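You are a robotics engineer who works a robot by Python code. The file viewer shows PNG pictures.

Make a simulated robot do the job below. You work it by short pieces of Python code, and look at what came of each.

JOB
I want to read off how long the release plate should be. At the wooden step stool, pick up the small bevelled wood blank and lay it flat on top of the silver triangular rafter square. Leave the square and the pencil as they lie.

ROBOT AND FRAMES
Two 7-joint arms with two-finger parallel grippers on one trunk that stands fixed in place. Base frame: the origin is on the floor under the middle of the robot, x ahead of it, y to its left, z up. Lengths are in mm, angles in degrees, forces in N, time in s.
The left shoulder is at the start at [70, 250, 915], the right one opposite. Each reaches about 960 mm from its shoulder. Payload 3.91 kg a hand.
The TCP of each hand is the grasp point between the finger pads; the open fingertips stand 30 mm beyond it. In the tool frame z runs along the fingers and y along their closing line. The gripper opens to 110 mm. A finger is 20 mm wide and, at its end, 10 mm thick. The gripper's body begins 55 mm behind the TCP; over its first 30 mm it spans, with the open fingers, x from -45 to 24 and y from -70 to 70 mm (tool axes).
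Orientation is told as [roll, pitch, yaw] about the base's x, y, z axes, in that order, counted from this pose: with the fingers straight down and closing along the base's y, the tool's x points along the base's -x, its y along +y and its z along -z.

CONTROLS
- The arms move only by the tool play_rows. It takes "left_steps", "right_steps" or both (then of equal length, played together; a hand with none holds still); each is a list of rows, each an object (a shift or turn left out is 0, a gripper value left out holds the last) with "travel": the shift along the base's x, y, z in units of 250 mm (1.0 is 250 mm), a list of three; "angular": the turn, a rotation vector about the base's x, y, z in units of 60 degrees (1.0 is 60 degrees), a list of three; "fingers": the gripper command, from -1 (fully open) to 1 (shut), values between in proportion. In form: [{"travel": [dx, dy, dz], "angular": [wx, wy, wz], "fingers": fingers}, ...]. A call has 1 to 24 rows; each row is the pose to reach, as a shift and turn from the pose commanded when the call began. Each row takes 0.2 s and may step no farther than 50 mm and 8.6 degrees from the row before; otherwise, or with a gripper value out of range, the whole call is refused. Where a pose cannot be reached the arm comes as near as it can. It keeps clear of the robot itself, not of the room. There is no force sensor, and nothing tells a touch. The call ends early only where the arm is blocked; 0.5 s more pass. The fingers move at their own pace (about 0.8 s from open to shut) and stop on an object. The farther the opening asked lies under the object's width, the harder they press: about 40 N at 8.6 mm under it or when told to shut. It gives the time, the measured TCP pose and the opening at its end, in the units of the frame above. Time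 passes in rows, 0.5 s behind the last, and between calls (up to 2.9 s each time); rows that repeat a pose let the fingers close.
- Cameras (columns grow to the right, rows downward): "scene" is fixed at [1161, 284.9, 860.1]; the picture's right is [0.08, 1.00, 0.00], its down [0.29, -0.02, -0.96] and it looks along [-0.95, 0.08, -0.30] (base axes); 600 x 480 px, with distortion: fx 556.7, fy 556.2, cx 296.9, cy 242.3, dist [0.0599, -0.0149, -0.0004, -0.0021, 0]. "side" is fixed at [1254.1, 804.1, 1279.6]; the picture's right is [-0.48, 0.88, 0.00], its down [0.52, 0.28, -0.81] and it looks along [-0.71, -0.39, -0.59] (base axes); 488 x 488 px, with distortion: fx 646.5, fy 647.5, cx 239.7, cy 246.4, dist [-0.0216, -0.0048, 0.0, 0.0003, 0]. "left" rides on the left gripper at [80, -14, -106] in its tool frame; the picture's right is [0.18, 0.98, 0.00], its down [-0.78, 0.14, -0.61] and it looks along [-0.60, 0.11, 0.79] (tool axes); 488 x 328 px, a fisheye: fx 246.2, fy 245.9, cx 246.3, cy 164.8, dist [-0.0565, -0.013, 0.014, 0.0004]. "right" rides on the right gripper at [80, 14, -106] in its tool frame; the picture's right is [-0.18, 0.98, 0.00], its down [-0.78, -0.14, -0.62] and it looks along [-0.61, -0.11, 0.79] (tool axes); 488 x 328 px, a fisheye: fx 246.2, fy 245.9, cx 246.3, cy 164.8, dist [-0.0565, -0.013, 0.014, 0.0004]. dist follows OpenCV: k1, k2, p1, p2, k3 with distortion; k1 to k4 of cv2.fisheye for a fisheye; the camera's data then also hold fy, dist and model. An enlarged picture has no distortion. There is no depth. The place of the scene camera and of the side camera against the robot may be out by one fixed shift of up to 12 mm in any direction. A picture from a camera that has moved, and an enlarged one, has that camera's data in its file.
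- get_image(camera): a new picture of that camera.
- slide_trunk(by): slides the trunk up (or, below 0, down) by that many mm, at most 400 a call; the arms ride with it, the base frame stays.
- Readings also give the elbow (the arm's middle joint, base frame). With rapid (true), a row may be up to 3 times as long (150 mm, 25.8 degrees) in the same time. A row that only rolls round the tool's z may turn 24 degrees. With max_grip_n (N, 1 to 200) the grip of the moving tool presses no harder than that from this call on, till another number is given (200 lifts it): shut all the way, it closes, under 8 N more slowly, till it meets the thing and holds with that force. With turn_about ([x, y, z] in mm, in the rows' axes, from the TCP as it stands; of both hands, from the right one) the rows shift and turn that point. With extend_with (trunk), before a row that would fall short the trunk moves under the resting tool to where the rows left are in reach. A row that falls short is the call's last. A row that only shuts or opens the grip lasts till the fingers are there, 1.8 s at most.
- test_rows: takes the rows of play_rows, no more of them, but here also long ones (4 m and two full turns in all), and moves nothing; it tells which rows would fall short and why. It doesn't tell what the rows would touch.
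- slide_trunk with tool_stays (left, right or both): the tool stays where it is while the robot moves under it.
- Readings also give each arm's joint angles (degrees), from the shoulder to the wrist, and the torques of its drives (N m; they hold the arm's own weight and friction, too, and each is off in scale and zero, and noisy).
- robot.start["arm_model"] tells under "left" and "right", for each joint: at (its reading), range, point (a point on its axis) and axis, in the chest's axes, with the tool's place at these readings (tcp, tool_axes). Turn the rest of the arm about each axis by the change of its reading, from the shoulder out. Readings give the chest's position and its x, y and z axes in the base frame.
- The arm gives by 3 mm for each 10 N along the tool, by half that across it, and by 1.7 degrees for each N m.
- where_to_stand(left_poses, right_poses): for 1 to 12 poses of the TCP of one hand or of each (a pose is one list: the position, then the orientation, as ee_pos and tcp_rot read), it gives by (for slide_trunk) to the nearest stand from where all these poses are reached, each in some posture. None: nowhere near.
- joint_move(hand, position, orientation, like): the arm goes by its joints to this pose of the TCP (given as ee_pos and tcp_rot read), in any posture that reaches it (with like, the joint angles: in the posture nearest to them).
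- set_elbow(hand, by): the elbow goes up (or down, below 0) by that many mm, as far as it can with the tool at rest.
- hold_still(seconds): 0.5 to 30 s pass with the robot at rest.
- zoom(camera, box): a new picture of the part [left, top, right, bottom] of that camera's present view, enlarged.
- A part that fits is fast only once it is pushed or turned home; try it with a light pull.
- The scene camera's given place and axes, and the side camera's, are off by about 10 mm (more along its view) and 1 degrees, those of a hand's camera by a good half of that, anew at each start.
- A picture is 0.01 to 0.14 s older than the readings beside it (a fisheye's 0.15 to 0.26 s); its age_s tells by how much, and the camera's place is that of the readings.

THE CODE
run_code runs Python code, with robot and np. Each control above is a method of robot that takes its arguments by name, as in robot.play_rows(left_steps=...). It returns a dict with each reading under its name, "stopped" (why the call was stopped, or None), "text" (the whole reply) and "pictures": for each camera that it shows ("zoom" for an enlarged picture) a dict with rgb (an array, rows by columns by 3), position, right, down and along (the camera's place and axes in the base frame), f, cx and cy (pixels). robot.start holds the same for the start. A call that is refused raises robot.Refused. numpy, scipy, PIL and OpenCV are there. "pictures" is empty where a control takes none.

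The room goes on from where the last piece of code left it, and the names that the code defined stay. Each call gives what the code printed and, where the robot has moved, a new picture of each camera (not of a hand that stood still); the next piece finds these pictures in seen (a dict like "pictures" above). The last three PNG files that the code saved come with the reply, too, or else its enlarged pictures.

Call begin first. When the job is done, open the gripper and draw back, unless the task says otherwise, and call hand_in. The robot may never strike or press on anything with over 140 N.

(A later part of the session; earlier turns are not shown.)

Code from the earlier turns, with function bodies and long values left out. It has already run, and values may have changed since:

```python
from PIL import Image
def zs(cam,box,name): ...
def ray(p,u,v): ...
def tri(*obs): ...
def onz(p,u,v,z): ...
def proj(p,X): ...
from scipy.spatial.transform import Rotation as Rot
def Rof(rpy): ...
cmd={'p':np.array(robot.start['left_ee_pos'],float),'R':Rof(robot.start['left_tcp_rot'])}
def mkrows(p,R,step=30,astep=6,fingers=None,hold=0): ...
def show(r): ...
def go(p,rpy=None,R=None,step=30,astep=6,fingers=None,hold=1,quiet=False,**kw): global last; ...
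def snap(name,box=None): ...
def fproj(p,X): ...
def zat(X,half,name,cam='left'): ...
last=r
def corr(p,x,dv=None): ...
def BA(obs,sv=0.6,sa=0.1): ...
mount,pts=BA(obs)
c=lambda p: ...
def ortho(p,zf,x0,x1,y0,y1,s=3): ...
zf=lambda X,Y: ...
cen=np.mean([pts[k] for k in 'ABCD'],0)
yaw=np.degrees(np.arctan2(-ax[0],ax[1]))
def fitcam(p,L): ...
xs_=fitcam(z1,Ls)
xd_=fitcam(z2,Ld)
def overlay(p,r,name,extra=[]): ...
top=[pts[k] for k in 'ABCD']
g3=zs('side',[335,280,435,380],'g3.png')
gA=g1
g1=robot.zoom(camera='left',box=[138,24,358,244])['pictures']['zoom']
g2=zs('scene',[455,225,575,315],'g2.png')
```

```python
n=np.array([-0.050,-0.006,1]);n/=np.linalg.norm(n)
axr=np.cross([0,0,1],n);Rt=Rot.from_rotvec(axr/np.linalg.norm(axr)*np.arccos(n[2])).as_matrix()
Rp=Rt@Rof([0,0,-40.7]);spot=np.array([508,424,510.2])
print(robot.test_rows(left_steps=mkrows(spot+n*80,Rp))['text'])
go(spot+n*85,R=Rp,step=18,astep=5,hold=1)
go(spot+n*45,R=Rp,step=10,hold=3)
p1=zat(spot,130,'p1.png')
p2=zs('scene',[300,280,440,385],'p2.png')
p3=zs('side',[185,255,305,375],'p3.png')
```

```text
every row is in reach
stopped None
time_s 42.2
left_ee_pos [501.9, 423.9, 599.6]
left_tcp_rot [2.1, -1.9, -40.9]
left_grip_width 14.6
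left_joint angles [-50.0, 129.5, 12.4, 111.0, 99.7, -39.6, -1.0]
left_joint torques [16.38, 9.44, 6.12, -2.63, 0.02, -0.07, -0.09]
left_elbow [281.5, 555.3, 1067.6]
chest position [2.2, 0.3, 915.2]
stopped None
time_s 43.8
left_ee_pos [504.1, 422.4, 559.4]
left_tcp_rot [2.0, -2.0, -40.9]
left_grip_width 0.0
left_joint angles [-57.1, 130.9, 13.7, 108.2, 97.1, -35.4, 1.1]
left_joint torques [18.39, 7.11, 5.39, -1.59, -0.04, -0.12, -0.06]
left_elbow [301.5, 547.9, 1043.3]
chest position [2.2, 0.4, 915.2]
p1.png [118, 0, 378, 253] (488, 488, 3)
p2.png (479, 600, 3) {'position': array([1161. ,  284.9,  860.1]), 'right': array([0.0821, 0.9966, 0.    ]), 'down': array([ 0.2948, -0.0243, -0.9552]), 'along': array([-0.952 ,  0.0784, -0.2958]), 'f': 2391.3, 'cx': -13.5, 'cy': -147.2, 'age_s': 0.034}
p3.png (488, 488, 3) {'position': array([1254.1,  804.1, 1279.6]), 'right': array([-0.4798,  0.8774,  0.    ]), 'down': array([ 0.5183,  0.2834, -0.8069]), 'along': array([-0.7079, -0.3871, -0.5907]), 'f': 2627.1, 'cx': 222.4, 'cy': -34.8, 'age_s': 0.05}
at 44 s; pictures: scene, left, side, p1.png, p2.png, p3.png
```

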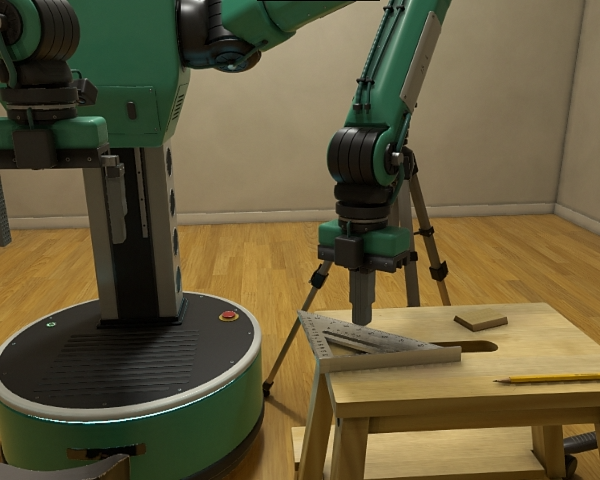

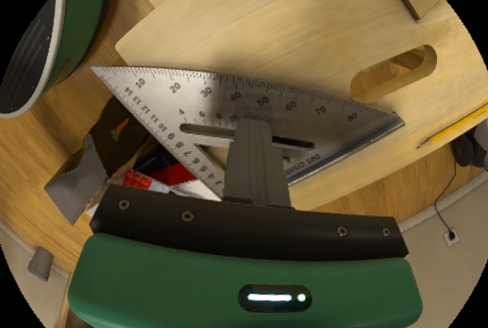

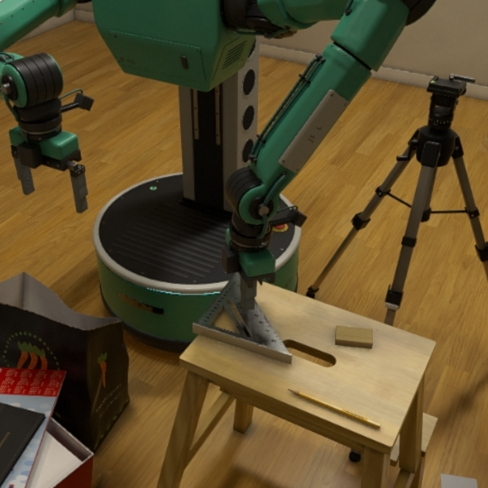

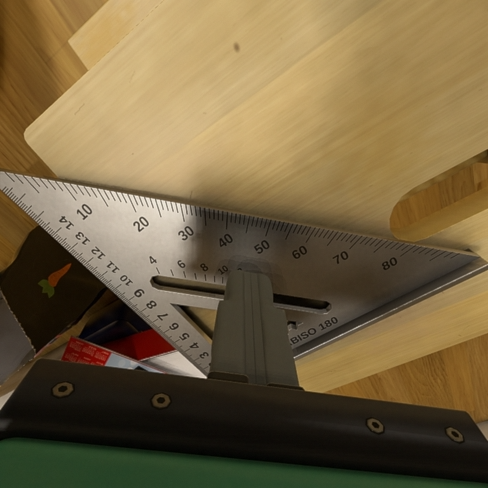

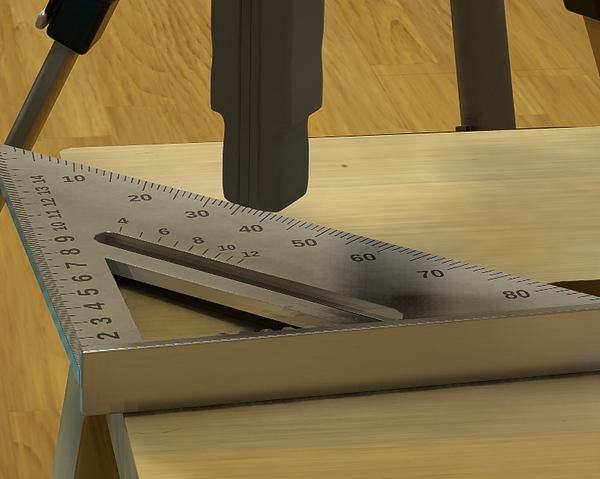

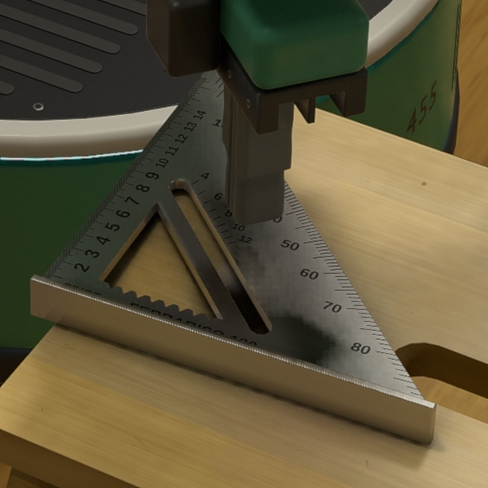

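```python
go([495,440,610],[0,0,-30],step=20,fingers=-0.6,hold=1,max_grip_n=200)
go([450,590,610],[0,0,15],step=25,hold=3)
n1=zat([450,600,505],75,'n1.png')
n2=zs('scene',[440,290,525,350],'n2.png')
n3=zs('side',[318,300,393,375],'n3.png')
```

```text
stopped None
time_s 45.0
left_ee_pos [496.9, 440.4, 612.0]
left_tcp_rot [-0.1, -0.1, -30.3]
left_grip_width 88.3
left_joint angles [-47.4, 127.5, 11.2, 109.7, 104.9, -43.7, 3.0]
left_joint torques [17.14, 9.89, 6.16, -1.86, -0.11, -0.06, -0.09]
left_elbow [264.5, 568.4, 1068.0]
chest position [2.3, 0.4, 915.3]
stopped None
time_s 47.2
left_ee_pos [446.9, 589.7, 612.1]
left_tcp_rot [-0.1, -0.3, 14.7]
left_grip_width 88.3
left_joint angles [-29.6, 116.0, -10.3, 101.9, 109.6, -45.9, 23.5]
left_joint torques [11.77, 17.9, 6.62, -2.94, -0.09, -0.14, -0.12]
left_elbow [168.3, 610.5, 1055.7]
chest position [3.6, 1.5, 917.4]
n1.png [180, 23, 330, 173] (488, 488, 3)
n2.png (479, 600, 3) {'position': array([1161. ,  284.9,  860.1]), 'right': array([0.0821, 0.9966, 0.    ]), 'down': array([ 0.2948, -0.0243, -0.9552]), 'along': array([-0.952 ,  0.0784, -0.2958]), 'f': 3980.9, 'cx': -1019.5, 'cy': -313.9, 'age_s': 0.032}
n3.png (488, 488, 3) {'position': array([1254.1,  804.1, 1279.6]), 'right': array([-0.4798,  0.8774,  0.    ]), 'down': array([ 0.5183,  0.2834, -0.8069]), 'along': array([-0.7079, -0.3871, -0.5907]), 'f': 4195.3, 'cx': -508.5, 'cy': -347.0, 'age_s': 0.048}
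at 47 s; pictures: scene, left, side, n1.png, n2.png, n3.png
```

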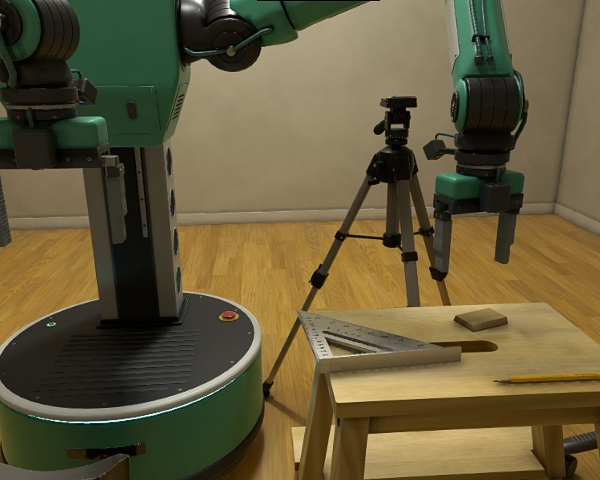

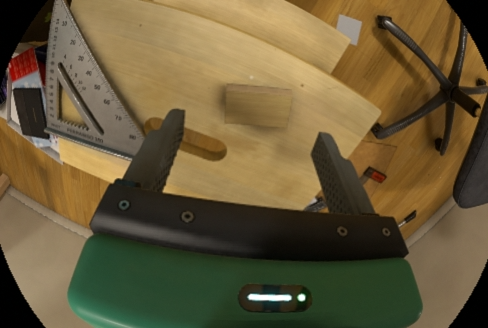

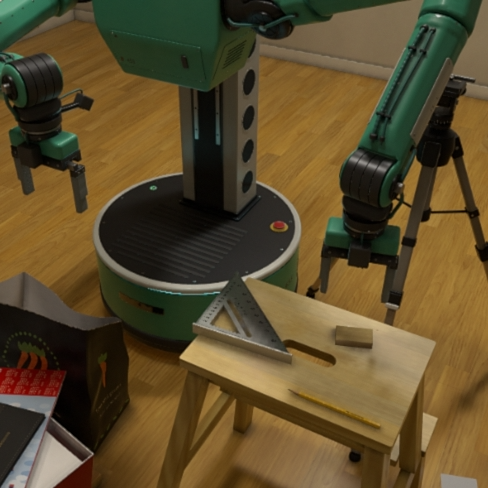

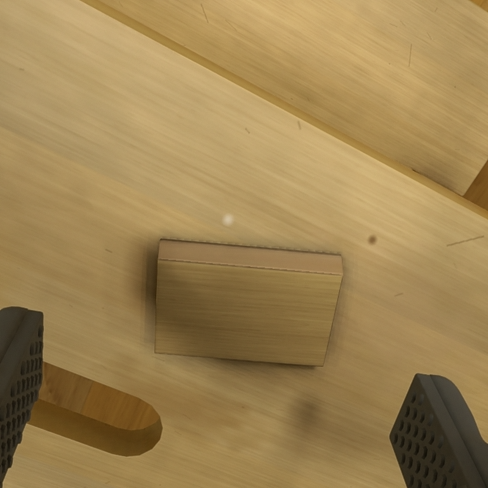

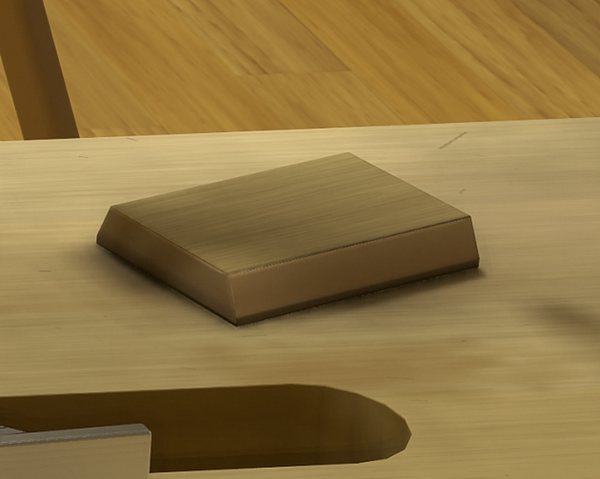

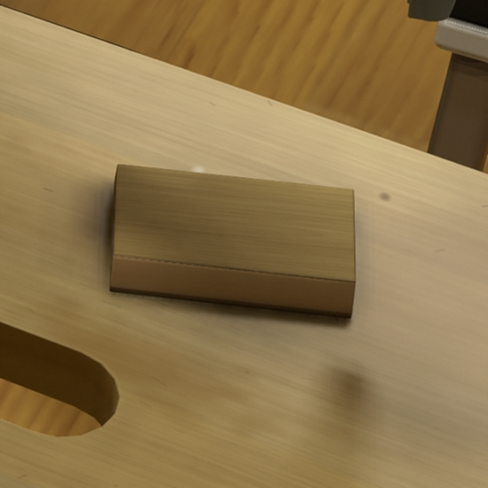

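```python
N={}
for k,(a,b,d) in {'A':((157,260),(111,206),(117,164)),'B':((155,353),(227,274),(113,256)),'C':((323,365),(471,216),(356,281)),'D':((343,274),(349,152),(354,190))}.items():
    N[k],e=tri((c(n1),*a),(corr(n2,xs_),*b),(corr(n3,xd_),*d));print(k,N[k],e,onz(c(n1),*a,508.6).round(1),onz(corr(n2,xs_),*b,508.6).round(1),onz(corr(n3,xd_),*d,508.6).round(1))
print(onz(c(n1),372.5,240,499.3),pts['k2'],onz(c(n1),227.5,219,499.3),pts['w'])
cen=np.mean(list(N.values()),0);ax=(N['D']-N['A']+N['C']-N['B'])/2
yaw=np.degrees(np.arctan2(-ax[0],ax[1]));print(cen,yaw,np.linalg.norm(ax))
top=[N[k] for k in 'ABCD']
go([cen[0]+1,cen[1]-0.5,560],[0,0,yaw],step=15,fingers=-0.45,hold=1,quiet=True)
go([cen[0]+1,cen[1]-0.5,533],[0,0,yaw],step=7,hold=3)
g1=zat(cen,110,'g1.png')
g2=zs('scene',[425,260,545,350],'g2.png')
g3=zs('side',[305,280,405,380],'g3.png')
overlay(corr(g2,xs_),last,'o1.png',[top]);overlay(corr(g3,xd_),last,'o2.png',[top]);overlay(c(g1),last,'o3.png',[top])
```

```text
A [454.4 569.5 509.4] [np.float64(1.0), np.float64(0.5), np.float64(0.5)] [454.6 568.6 508.6] [452.4 570.8 508.6] [453.6 569.8 508.6]
B [487.  581.4 509.4] [np.float64(0.7), np.float64(0.4), np.float64(0.4)] [487.3 580.8 508.6] [484.9 582.6 508.6] [486.4 581.6 508.6]
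C [465.7 639.9 508.8] [np.float64(0.9), np.float64(0.4), np.float64(0.5)] [465.8 639.  508.6] [465.  640.6 508.6] [465.1 640.2 508.6]
D [433.  628.2 508.5] [np.float64(0.8), np.float64(0.5), np.float64(0.4)] [432.9 627.2 508.6] [432.5 628.8 508.6] [433.2 628.7 508.6]
[421.05168324 633.26884398 499.3       ] [421.17657411 634.20476793 499.14792213] [435.36849808 585.51607712 499.3       ] [435.71471141 586.92264418 499.42212638]
[460.025 604.75  509.025] 20.018425833564436 62.372630215504
stopped None
time_s 50.0
left_ee_pos [462.3, 605.1, 535.4]
left_tcp_rot [-0.2, 0.3, 20.1]
left_grip_width 80.1
left_joint angles [-50.5, 115.4, 1.8, 93.3, 111.1, -39.9, 25.7]
left_joint torques [14.75, 12.3, 5.53, -2.86, -0.05, -0.03, -0.13]
left_elbow [212.9, 612.1, 1005.3]
chest position [3.7, 2.3, 912.7]
g1.png [137, 23, 357, 243] (488, 488, 3)
g2.png (479, 600, 3) {'position': array([1161. ,  284.9,  860.1]), 'right': array([0.0821, 0.9966, 0.    ]), 'down': array([ 0.2948, -0.0243, -0.9552]), 'along': array([-0.952 ,  0.0784, -0.2958]), 'f': 2822.4, 'cx': -647.5, 'cy': -77.6, 'age_s': 0.039}
g3.png (488, 488, 3) {'position': array([1254.1,  804.1, 1279.6]), 'right': array([-0.4798,  0.8774,  0.    ]), 'down': array([ 0.5183,  0.2834, -0.8069]), 'along': array([-0.7079, -0.3871, -0.5907]), 'f': 3145.6, 'cx': -318.0, 'cy': -162.9, 'age_s': 0.021}
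at 50 s; pictures: scene, left, side, o1.png, o2.png, o3.png
```

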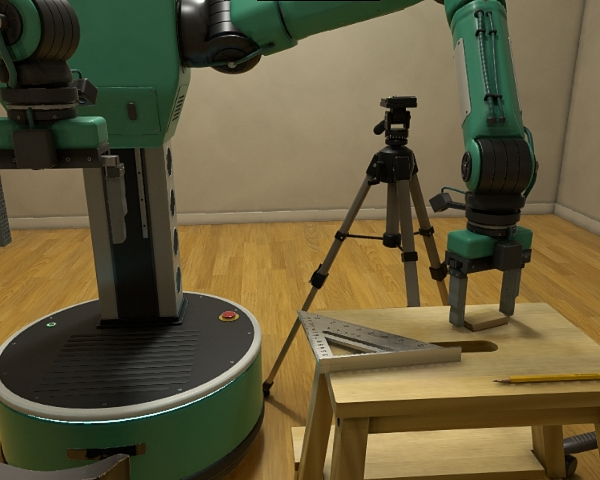

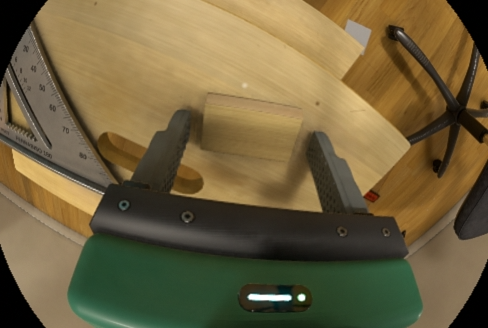

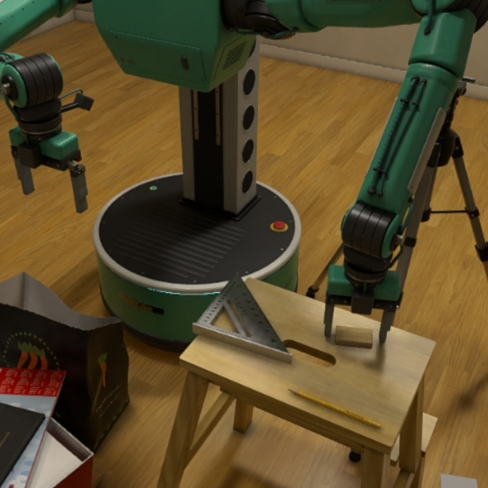

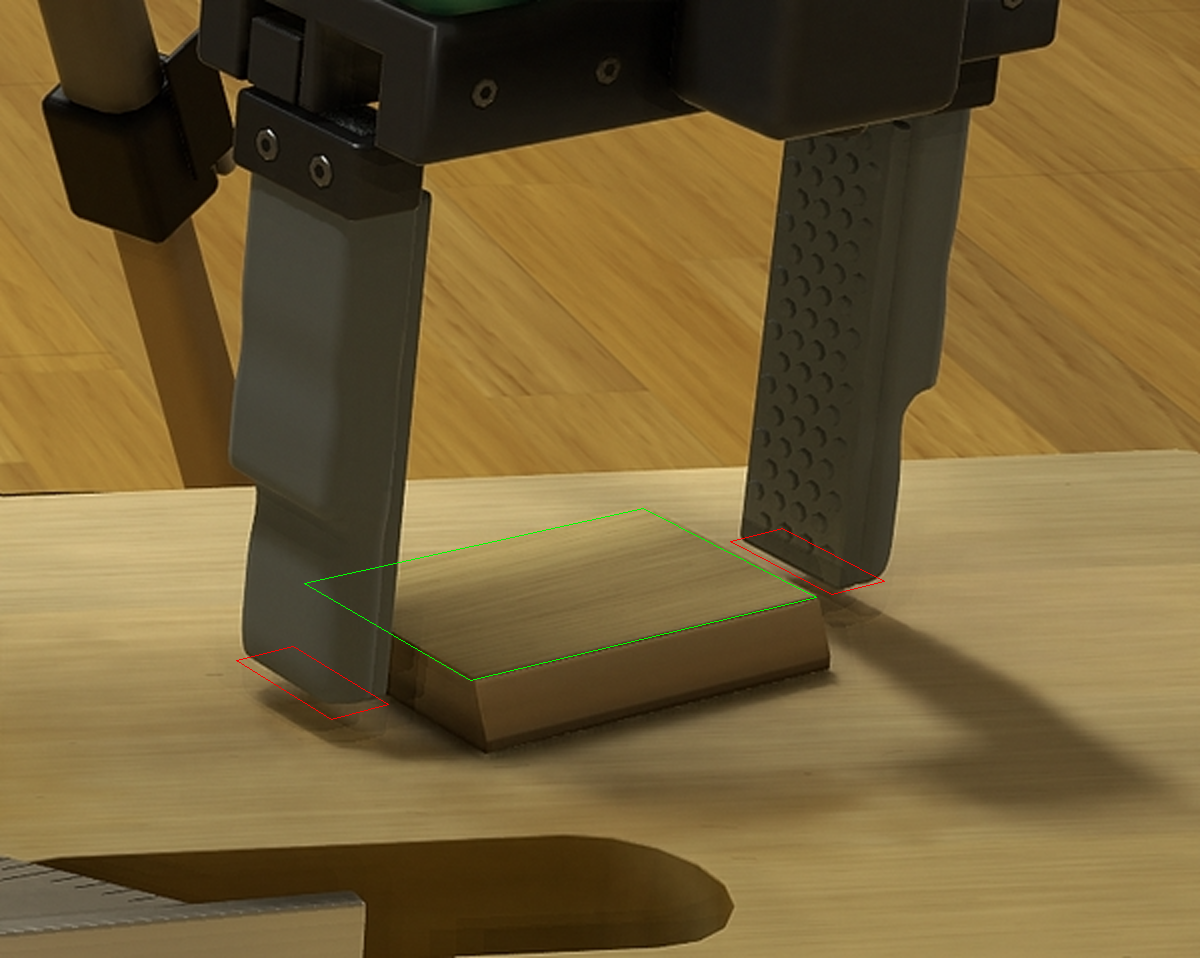

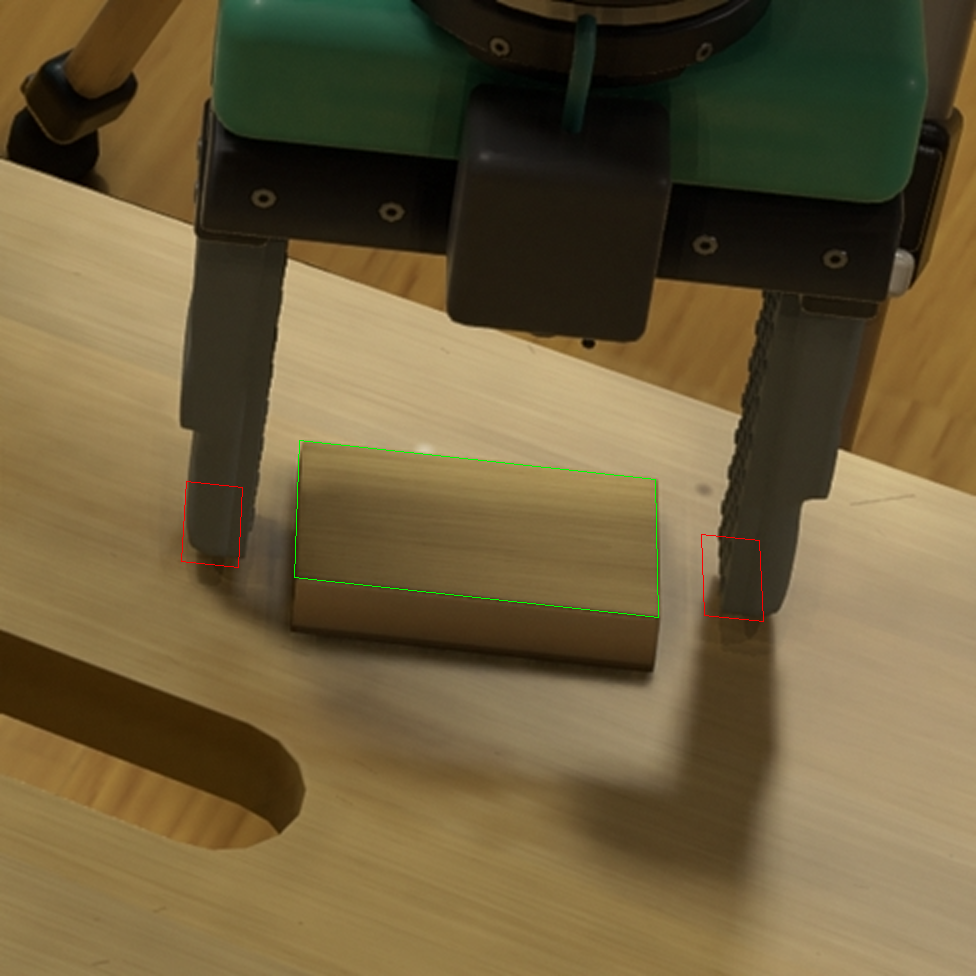

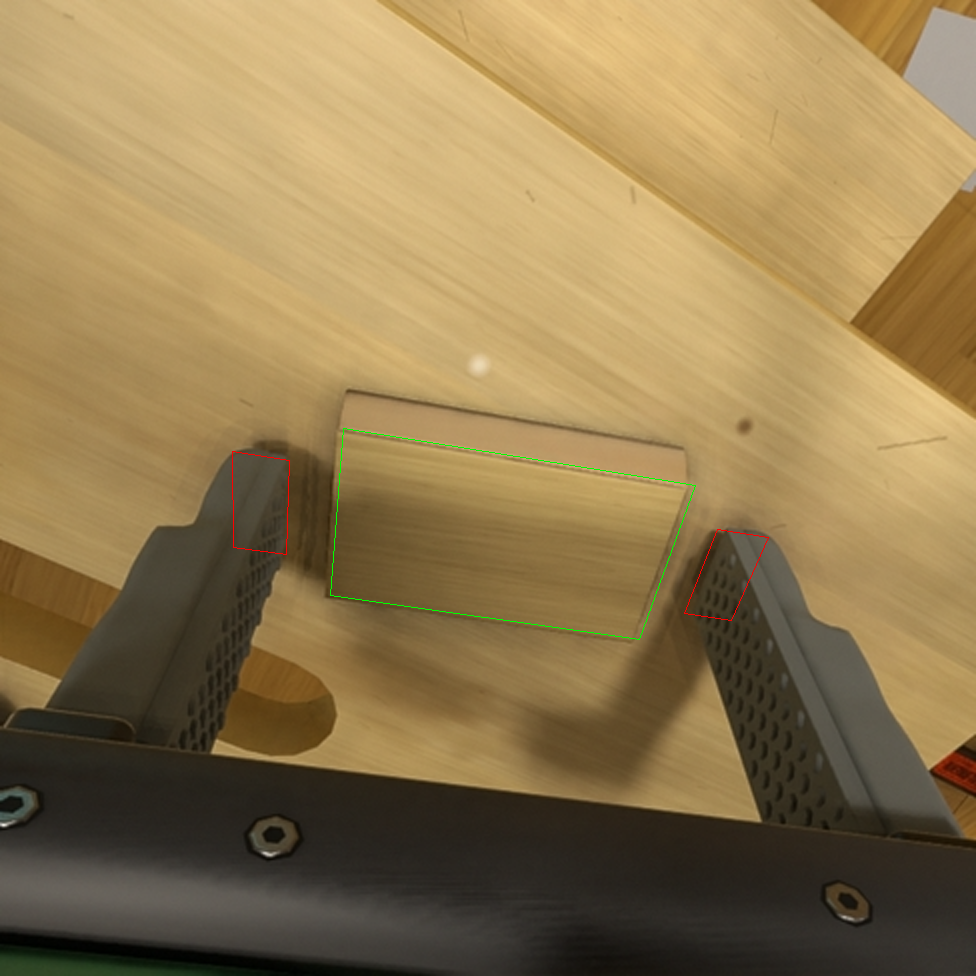

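```python
go(cmd['p']+[0,-1.5,-4.7],step=2,hold=3)
go(cmd['p'],fingers=1,hold=4,max_grip_n=40)
grasp=dict(last)
BX=[180,70,330,190]
h0=robot.zoom(camera='left',box=BX)['pictures']['zoom']
g2=zs('scene',[440,275,525,345],'g2.png')
go(cmd['p']+[0,0,12],step=3,hold=1)
h1=robot.zoom(camera='left',box=BX)['pictures']['zoom']
r=robot.hold_still(seconds=4);show(r)
h2=robot.zoom(camera='left',box=BX)['pictures']['zoom']
g3=zs('scene',[440,275,525,345],'g3.png')
Image.fromarray(np.hstack([h0['rgb'],h1['rgb'],h2['rgb']])).save('g1.png')
```

```text
stopped None
time_s 51.3
left_ee_pos [460.1, 603.9, 530.0]
left_tcp_rot [-0.1, 0.2, 19.9]
left_grip_width 80.1
left_joint angles [-51.8, 115.6, 2.4, 93.2, 110.9, -39.1, 26.1]
left_joint torques [13.84, 12.47, 4.65, -1.72, 0.0, -0.08, -0.01]
left_elbow [220.1, 610.8, 1006.5]
chest position [3.7, 2.2, 912.7]
stopped None
time_s 52.7
left_ee_pos [460.5, 604.0, 530.5]
left_tcp_rot [-0.1, -0.1, 19.8]
left_grip_width 60.7
left_joint angles [-51.4, 115.6, 2.0, 93.6, 110.4, -38.7, 26.5]
left_joint torques [13.32, 11.74, 5.2, -2.3, 0.08, -0.11, -0.07]
left_elbow [218.9, 609.8, 1005.9]
chest position [3.7, 2.1, 912.7]
g2.png (479, 600, 3) {'position': array([1161. ,  284.9,  860.1]), 'right': array([0.0821, 0.9966, 0.    ]), 'down': array([ 0.2948, -0.0243, -0.9552]), 'along': array([-0.952 ,  0.0784, -0.2958]), 'f': 3815.8, 'cx': -965.1, 'cy': -223.0, 'age_s': 0.045}
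stopped None
time_s 53.9
left_ee_pos [458.5, 600.7, 543.6]
left_tcp_rot [-0.2, -0.1, 19.8]
left_grip_width 60.7
left_joint angles [-48.2, 115.3, 0.5, 94.8, 110.0, -40.0, 26.9]
left_joint torques [14.11, 13.01, 5.28, -3.11, 0.03, -0.15, -0.13]
left_elbow [210.2, 612.3, 1014.5]
chest position [3.7, 2.2, 912.7]
stopped None
time_s 57.9
left_ee_pos [458.5, 600.9, 543.3]
left_tcp_rot [-0.2, -0.1, 19.8]
left_grip_width 60.7
left_joint angles [-48.3, 115.3, 0.5, 94.8, 110.0, -40.0, 26.9]
left_joint torques [14.06, 13.32, 5.61, -2.61, -0.08, -0.11, -0.08]
left_elbow [210.2, 612.3, 1014.5]
chest position [3.7, 2.3, 912.7]
g3.png (479, 600, 3) {'position': array([1161. ,  284.9,  860.1]), 'right': array([0.0821, 0.9966, 0.    ]), 'down': array([ 0.2948, -0.0243, -0.9552]), 'along': array([-0.952 ,  0.0784, -0.2958]), 'f': 3815.8, 'cx': -965.1, 'cy': -223.0, 'age_s': 0.041}
at 58 s; pictures: scene, left, side, g2.png, g3.png, g1.png
```

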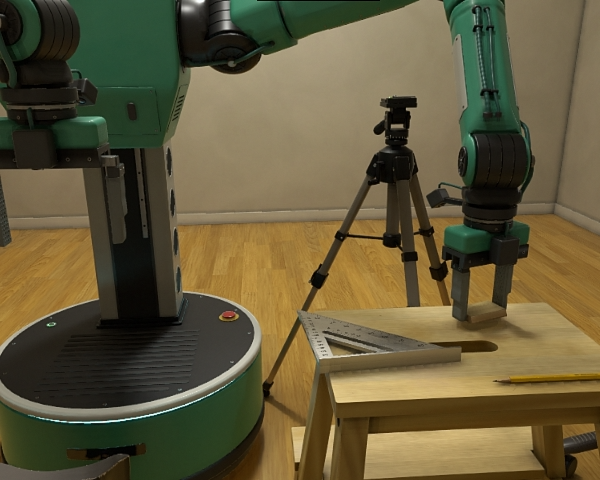

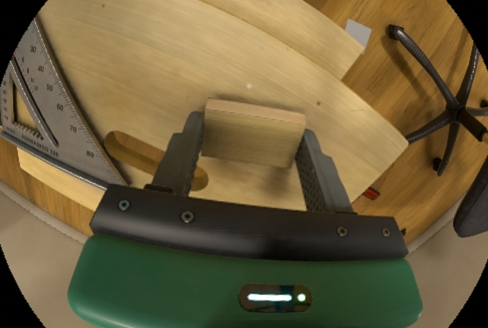

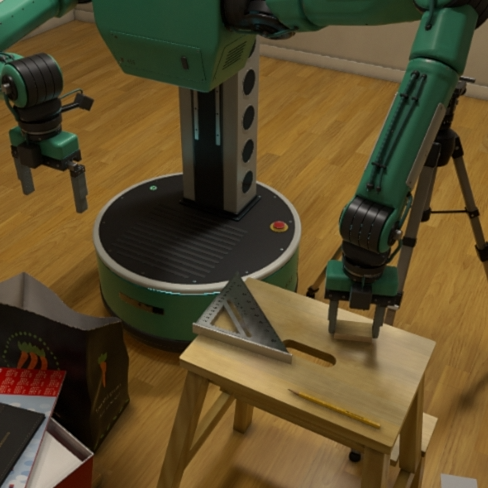

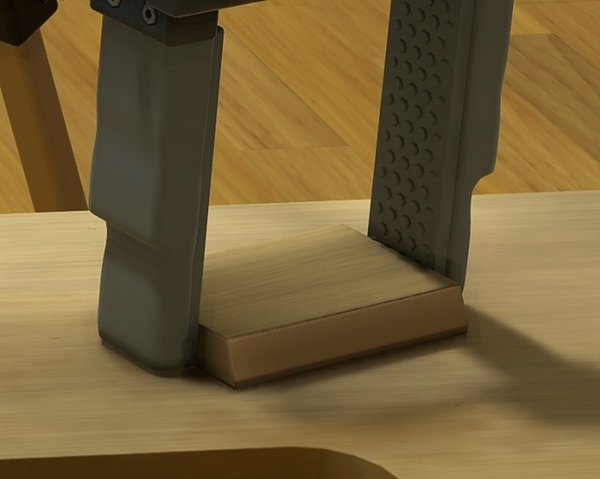

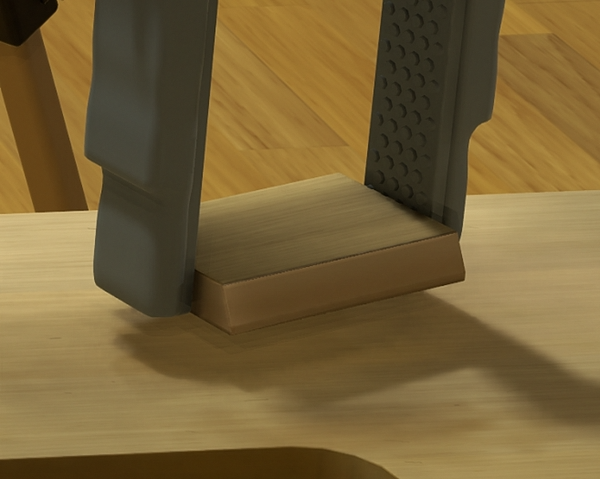

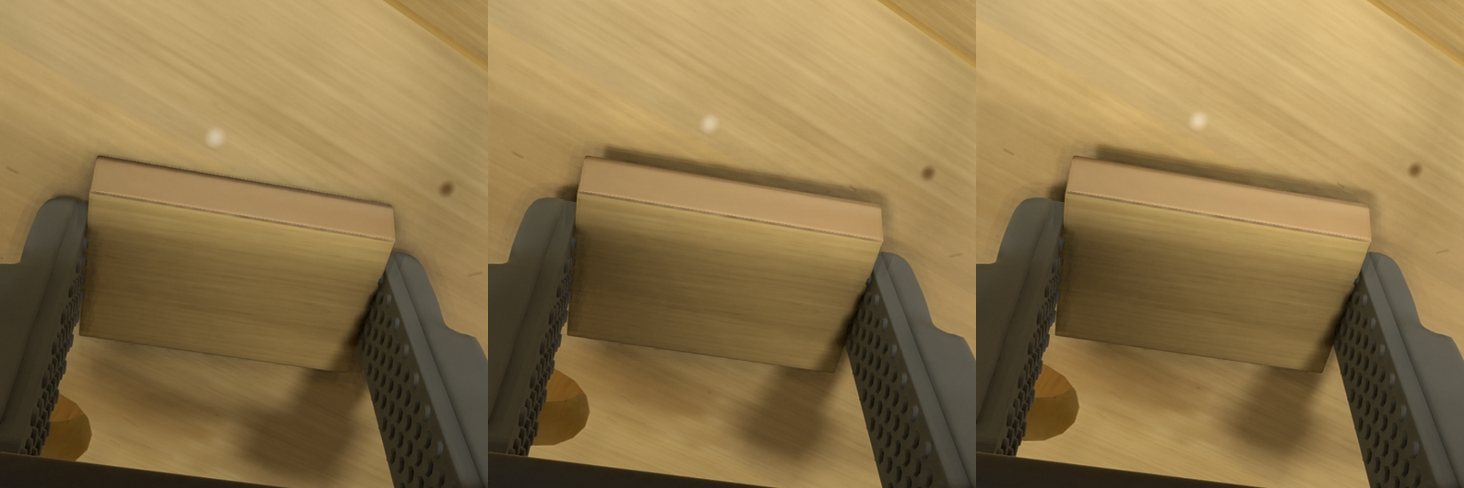

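```python
r=go([462,545,546],[0,0,0],step=5,astep=1.8,hold=0)
h1=robot.zoom(camera='left',box=BX)['pictures']['zoom']
if abs(r['left_grip_width']-60.7)<1:
    r=go([468,485,551],[0,0,-25],step=5,astep=2,hold=1)
h2=robot.zoom(camera='left',box=BX)['pictures']['zoom']
Image.fromarray(np.hstack([h0['rgb'],h1['rgb'],h2['rgb']])).save('g1.png')
```

```text
stopped None
time_s 60.6
left_ee_pos [462.4, 543.8, 547.6]
left_tcp_rot [-0.4, 0.1, -0.1]
left_grip_width 60.7
left_joint angles [-49.4, 118.5, 3.0, 101.5, 105.0, -38.9, 18.0]
left_joint torques [14.27, 11.65, 5.85, -2.42, 0.03, -0.14, -0.08]
left_elbow [228.3, 601.6, 1024.3]
chest position [3.4, 1.6, 915.0]
stopped None
time_s 63.7
left_ee_pos [467.9, 483.2, 553.5]
left_tcp_rot [-0.3, -0.2, -25.3]
left_grip_width 60.7
left_joint angles [-51.9, 123.1, 7.1, 107.3, 100.1, -38.0, 5.2]
left_joint torques [15.26, 9.75, 5.62, -1.83, 0.01, -0.14, -0.11]
left_elbow [254.0, 585.0, 1036.9]
chest position [3.4, 1.5, 914.8]
at 64 s; pictures: scene, left, side, g1.png
```

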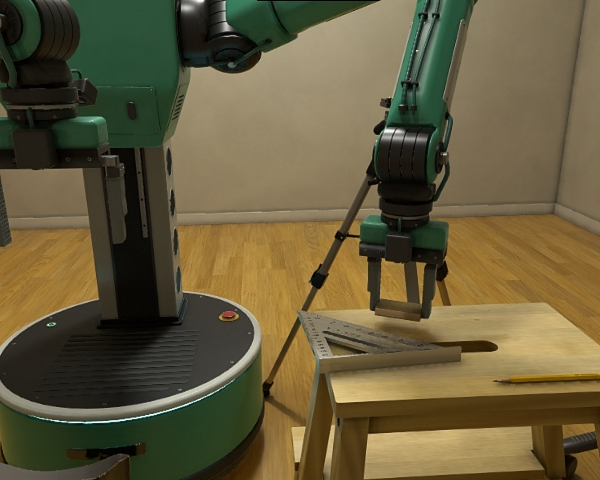

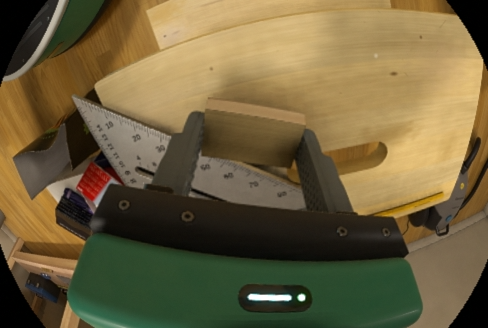

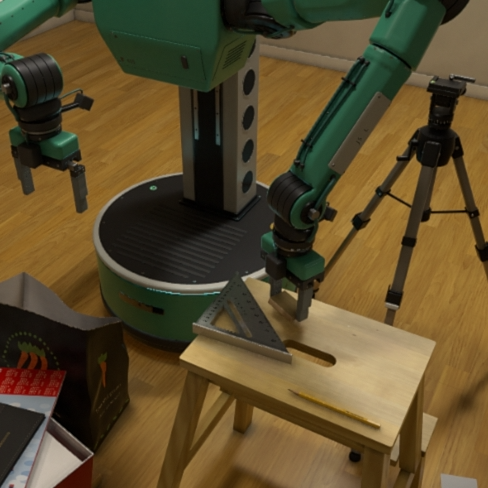

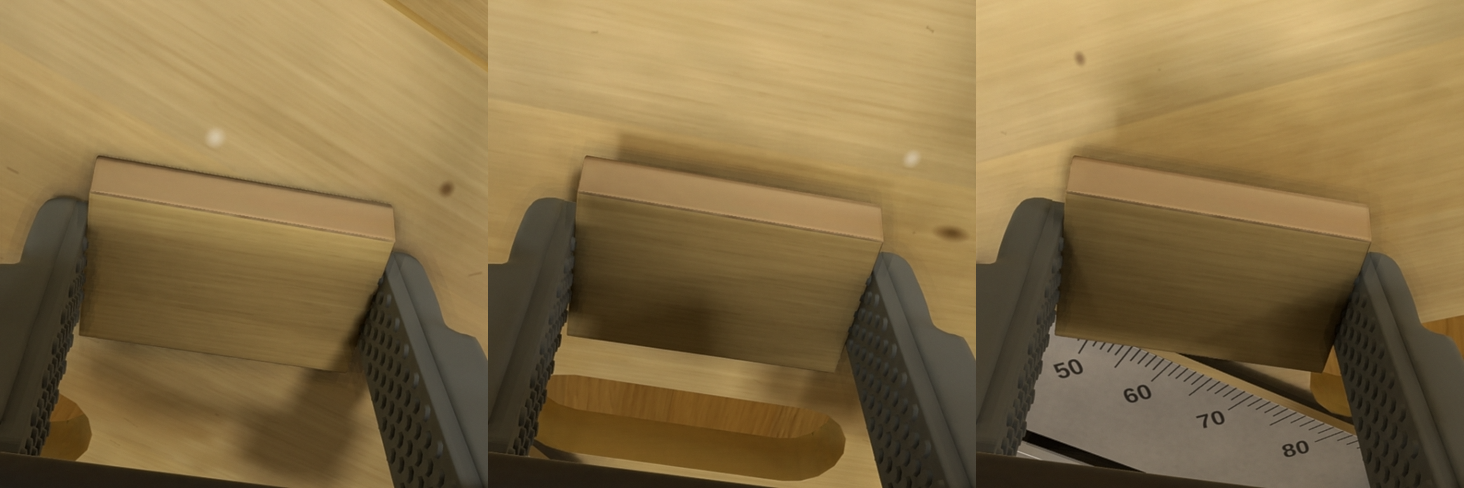

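```python
go(spot+n*40,R=Rp,step=5,astep=2,hold=3)
p1=zat(spot,130,'p1.png')
p2=zs('scene',[315,290,420,370],'p2.png')
p3=zs('side',[195,270,295,370],'p3.png')
```

```text
stopped None
time_s 67.4
left_ee_pos [504.9, 424.5, 551.7]
left_tcp_rot [1.9, -2.2, -41.0]
left_grip_width 60.7
left_joint angles [-58.2, 130.5, 14.1, 107.8, 96.4, -35.1, 1.3]
left_joint torques [18.22, 7.68, 5.26, -1.78, -0.07, -0.13, -0.05]
left_elbow [302.0, 551.5, 1032.9]
chest position [3.6, 1.3, 914.8]
p1.png [118, 0, 378, 257] (488, 488, 3)
p2.png (479, 600, 3) {'position': array([1161. ,  284.9,  860.1]), 'right': array([0.0821, 0.9966, 0.    ]), 'down': array([ 0.2948, -0.0243, -0.9552]), 'along': array([-0.952 ,  0.0784, -0.2958]), 'f': 3188.4, 'cx': -104.0, 'cy': -262.1, 'age_s': 0.047}
p3.png (488, 488, 3) {'position': array([1254.1,  804.1, 1279.6]), 'right': array([-0.4798,  0.8774,  0.    ]), 'down': array([ 0.5183,  0.2834, -0.8069]), 'along': array([-0.7079, -0.3871, -0.5907]), 'f': 3153.4, 'cx': 218.1, 'cy': -114.8, 'age_s': 0.03}
at 67 s; pictures: scene, left, side, p1.png, p2.png, p3.png
```

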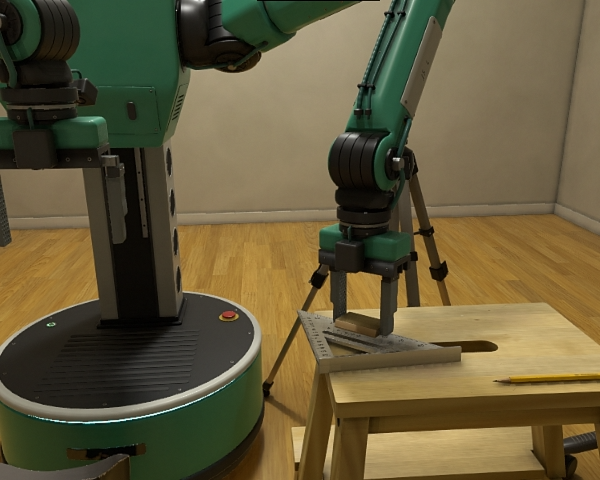

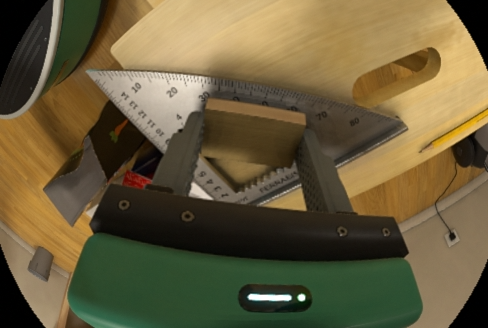

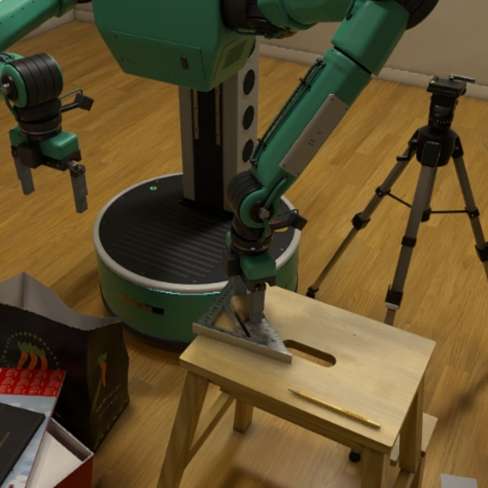

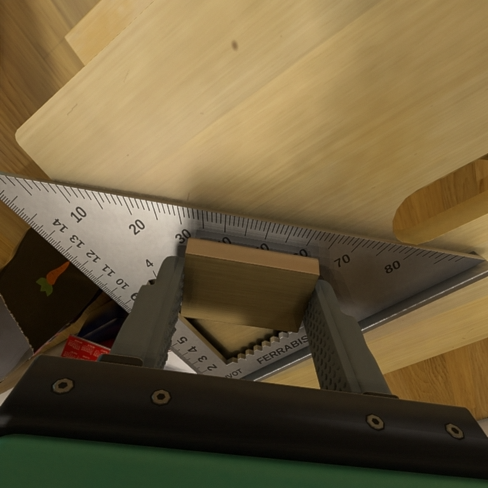

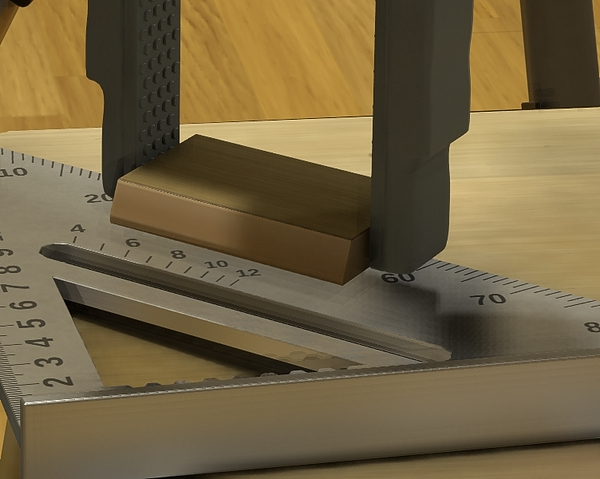

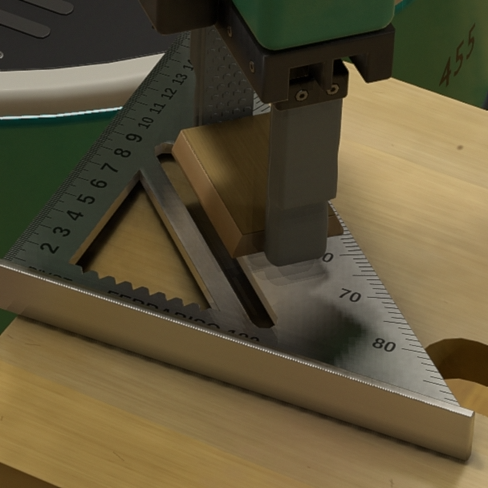

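```python
P1,P2,P3=c(p1),corr(p2,xs_),corr(p3,xd_)
Q={'A':tri((P1,185,252),(P2,197,134)),'B':tri((P1,181,316),(P2,118,180),(P3,181,130)),'C':tri((P1,297,332),(P2,350,240),(P3,242,234)),
'Bb':tri((P2,110,223),(P3,171,150)),'Cb':tri((P2,343,285),(P3,234,257)),
'70':tri((P1,343,261),(P2,488,299),(P3,350,296)),'80':tri((P1,393,267),(P3,384,345)),'10':tri((P1,79,214),(P2,12,172)),'4':tri((P1,149,264),(P2,78,229))}
for k,(X,e) in Q.items(): print(k,X,e,'above face',round((X-spot)@n,1))
```

```text
A [469.9 412.7 530.5] [np.float64(0.0), np.float64(0.0)] above face 22.2
B [497.  389.2 532.2] [np.float64(0.7), np.float64(0.2), np.float64(0.8)] above face 22.7
C [536.8 435.6 534.1] [np.float64(0.6), np.float64(0.3), np.float64(0.9)] above face 22.4
Bb [501.  386.5 524.1] [np.float64(0.8), np.float64(0.8)] above face 14.5
Cb [540.6 433.6 525.4] [np.float64(0.3), np.float64(0.3)] above face 13.5
70 [524.5 471.6 510.9] [np.float64(0.5), np.float64(0.2), np.float64(0.5)] above face -0.4
80 [541.4 493.2 511.8] [np.float64(0.6), np.float64(0.6)] above face -0.5
10 [436.1 371.4 506.2] [np.float64(0.4), np.float64(0.4)] above face -0.1
4 [473.4 383.2 508.3] [np.float64(0.1), np.float64(0.1)] above face 0.1
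at 67 s; pictures: none, as the robot has not moved
```

```python
go(cmd['p']-n*10+[1.5,-0.5,0.07],step=2,hold=3)
p1=zat(spot,130,'p1.png')
p2=zs('scene',[315,290,420,370],'p2.png')
p3=zs('side',[195,270,295,370],'p3.png')
```

```text
stopped None
time_s 69.3
left_ee_pos [507.3, 423.5, 542.5]
left_tcp_rot [1.9, -2.0, -41.0]
left_grip_width 60.7
left_joint angles [-59.9, 131.1, 14.7, 106.8, 96.2, -34.3, 1.5]
left_joint torques [18.5, 6.42, 5.02, -1.84, -0.07, -0.07, -0.14]
left_elbow [308.9, 548.9, 1028.6]
chest position [3.6, 1.3, 914.8]
p1.png [115, 0, 375, 259] (488, 488, 3)
p2.png (479, 600, 3) {'position': array([1161. ,  284.9,  860.1]), 'right': array([0.0821, 0.9966, 0.    ]), 'down': array([ 0.2948, -0.0243, -0.9552]), 'along': array([-0.952 ,  0.0784, -0.2958]), 'f': 3188.4, 'cx': -104.0, 'cy': -262.1, 'age_s': 0.052}
p3.png (488, 488, 3) {'position': array([1254.1,  804.1, 1279.6]), 'right': array([-0.4798,  0.8774,  0.    ]), 'down': array([ 0.5183,  0.2834, -0.8069]), 'along': array([-0.7079, -0.3871, -0.5907]), 'f': 3153.4, 'cx': 218.1, 'cy': -114.8, 'age_s': 0.034}
at 69 s; pictures: scene, left, side, p1.png, p2.png, p3.png
```

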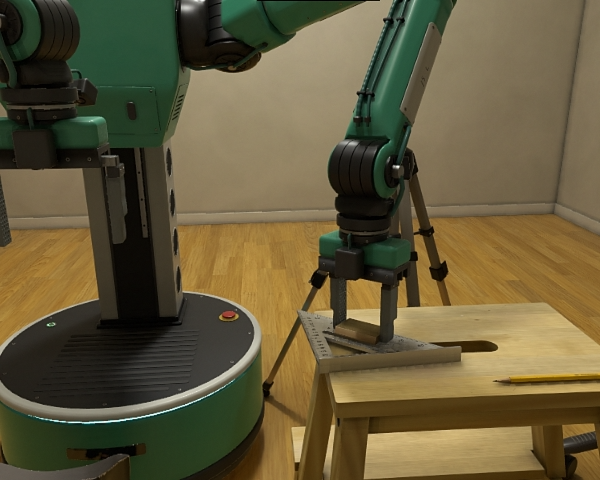

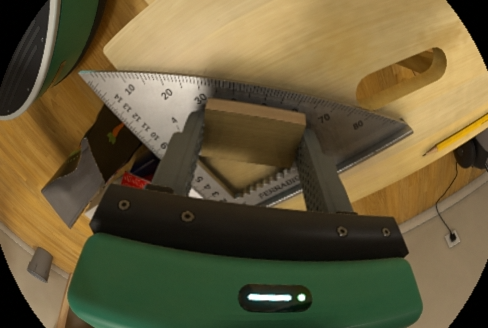

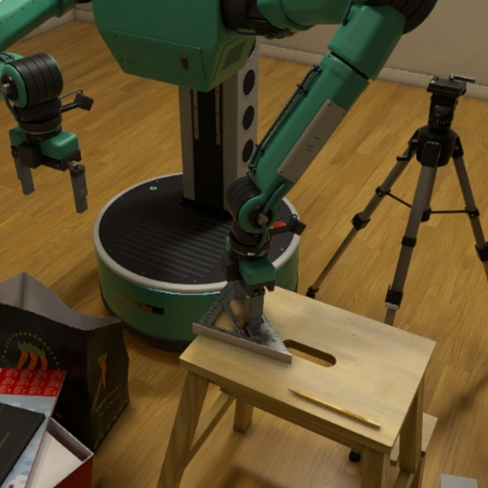

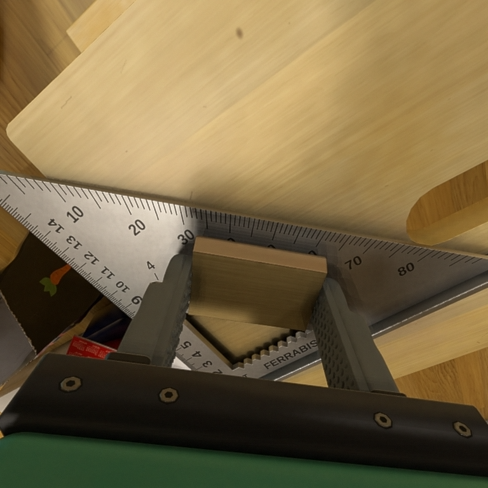

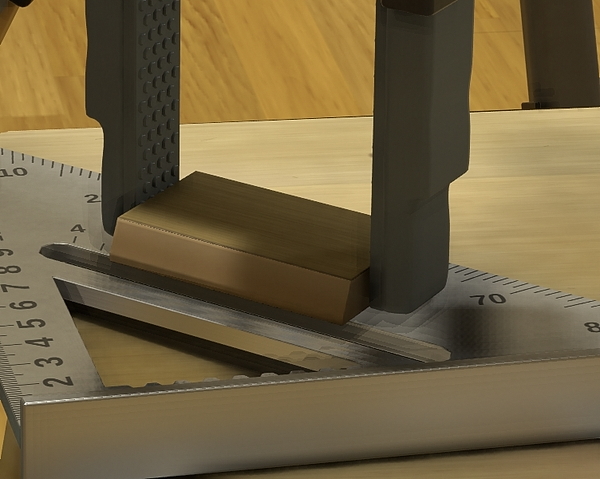

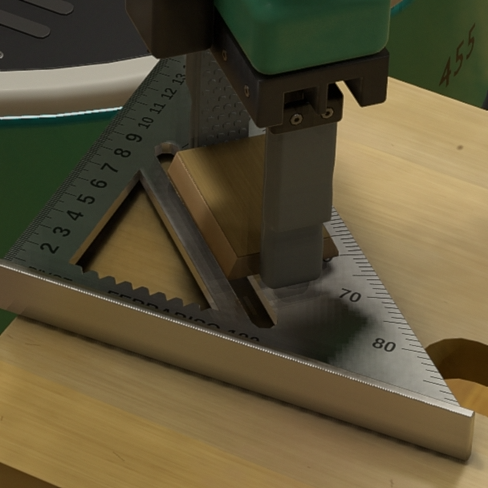

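```python
P1,P2,P3=c(p1),corr(p2,xs_),corr(p3,xd_)
Q={'A':tri((P1,193,251),(P2,197,171)),'B':tri((P1,189,314),(P2,118,218),(P3,176,152)),'C':tri((P1,305,330),(P2,351,279),(P3,237,256)),
'Bb':tri((P2,110,260),(P3,166,172)),'Cb':tri((P2,343,324),(P3,229,279)),
'70':tri((P1,353,262),(P2,488,299),(P3,350,296)),'80':tri((P1,406,269),(P3,384,345)),'10':tri((P1,75,214),(P2,12,172)),'4':tri((P1,151,266),(P2,78,229))}
for k,(X,e) in Q.items(): print(k,X,e,'above face',round((X-spot)@n,1))
gap=np.mean([(Q[k][0]-spot)@n for k in 'ABC'])-np.mean([(Q[k][0]-spot)@n for k in ['70','80','10','4']])-9.3
print('gap',gap)
go(cmd['p']-n*min(gap,4.5),step=1,hold=3)
p1=zat(spot,130,'p1.png')
p2=zs('scene',[315,290,420,370],'p2.png')
p3=zs('side',[195,270,295,370],'p3.png')
```

```text
A [474.4 412.4 522.6] [np.float64(0.4), np.float64(0.4)] above face 14.1
B [500.9 389.2 524.3] [np.float64(1.3), np.float64(0.4), np.float64(1.0)] above face 14.6
C [540.3 435.6 526.3] [np.float64(1.0), np.float64(0.0), np.float64(1.0)] above face 14.4
Bb [504.4 386.2 516.1] [np.float64(0.6), np.float64(0.6)] above face 6.3
Cb [543.6 433.2 517.3] [np.float64(0.3), np.float64(0.3)] above face 5.3
70 [524.8 471.5 511.1] [np.float64(0.5), np.float64(0.2), np.float64(0.3)] above face -0.2
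80 [541.9 493.2 512.3] [np.float64(0.4), np.float64(0.4)] above face -0.0
10 [437.7 371.5 506.8] [np.float64(0.8), np.float64(0.8)] above face 0.4
4 [475.1 383.5 508.8] [np.float64(0.8), np.float64(0.8)] above face 0.5
gap 4.920879342855525
stopped None
time_s 71.0
left_ee_pos [507.1, 424.8, 538.9]
left_tcp_rot [2.0, -2.1, -41.0]
left_grip_width 60.7
left_joint angles [-60.6, 131.2, 14.8, 106.5, 95.8, -33.9, 1.8]
left_joint torques [18.07, 7.45, 5.12, -1.31, -0.16, 0.05, -0.09]
left_elbow [313.6, 548.1, 1028.8]
chest position [3.6, 1.3, 914.8]
p1.png [116, 2, 376, 262] (488, 488, 3)
p2.png (479, 600, 3) {'position': array([1161. ,  284.9,  860.1]), 'right': array([0.0821, 0.9966, 0.    ]), 'down': array([ 0.2948, -0.0243, -0.9552]), 'along': array([-0.952 ,  0.0784, -0.2958]), 'f': 3188.4, 'cx': -104.0, 'cy': -262.1, 'age_s': 0.056}
p3.png (488, 488, 3) {'position': array([1254.1,  804.1, 1279.6]), 'right': array([-0.4798,  0.8774,  0.    ]), 'down': array([ 0.5183,  0.2834, -0.8069]), 'along': array([-0.7079, -0.3871, -0.5907]), 'f': 3153.4, 'cx': 218.1, 'cy': -114.8, 'age_s': 0.038}
at 71 s; pictures: scene, left, side, p1.png, p2.png, p3.png
```

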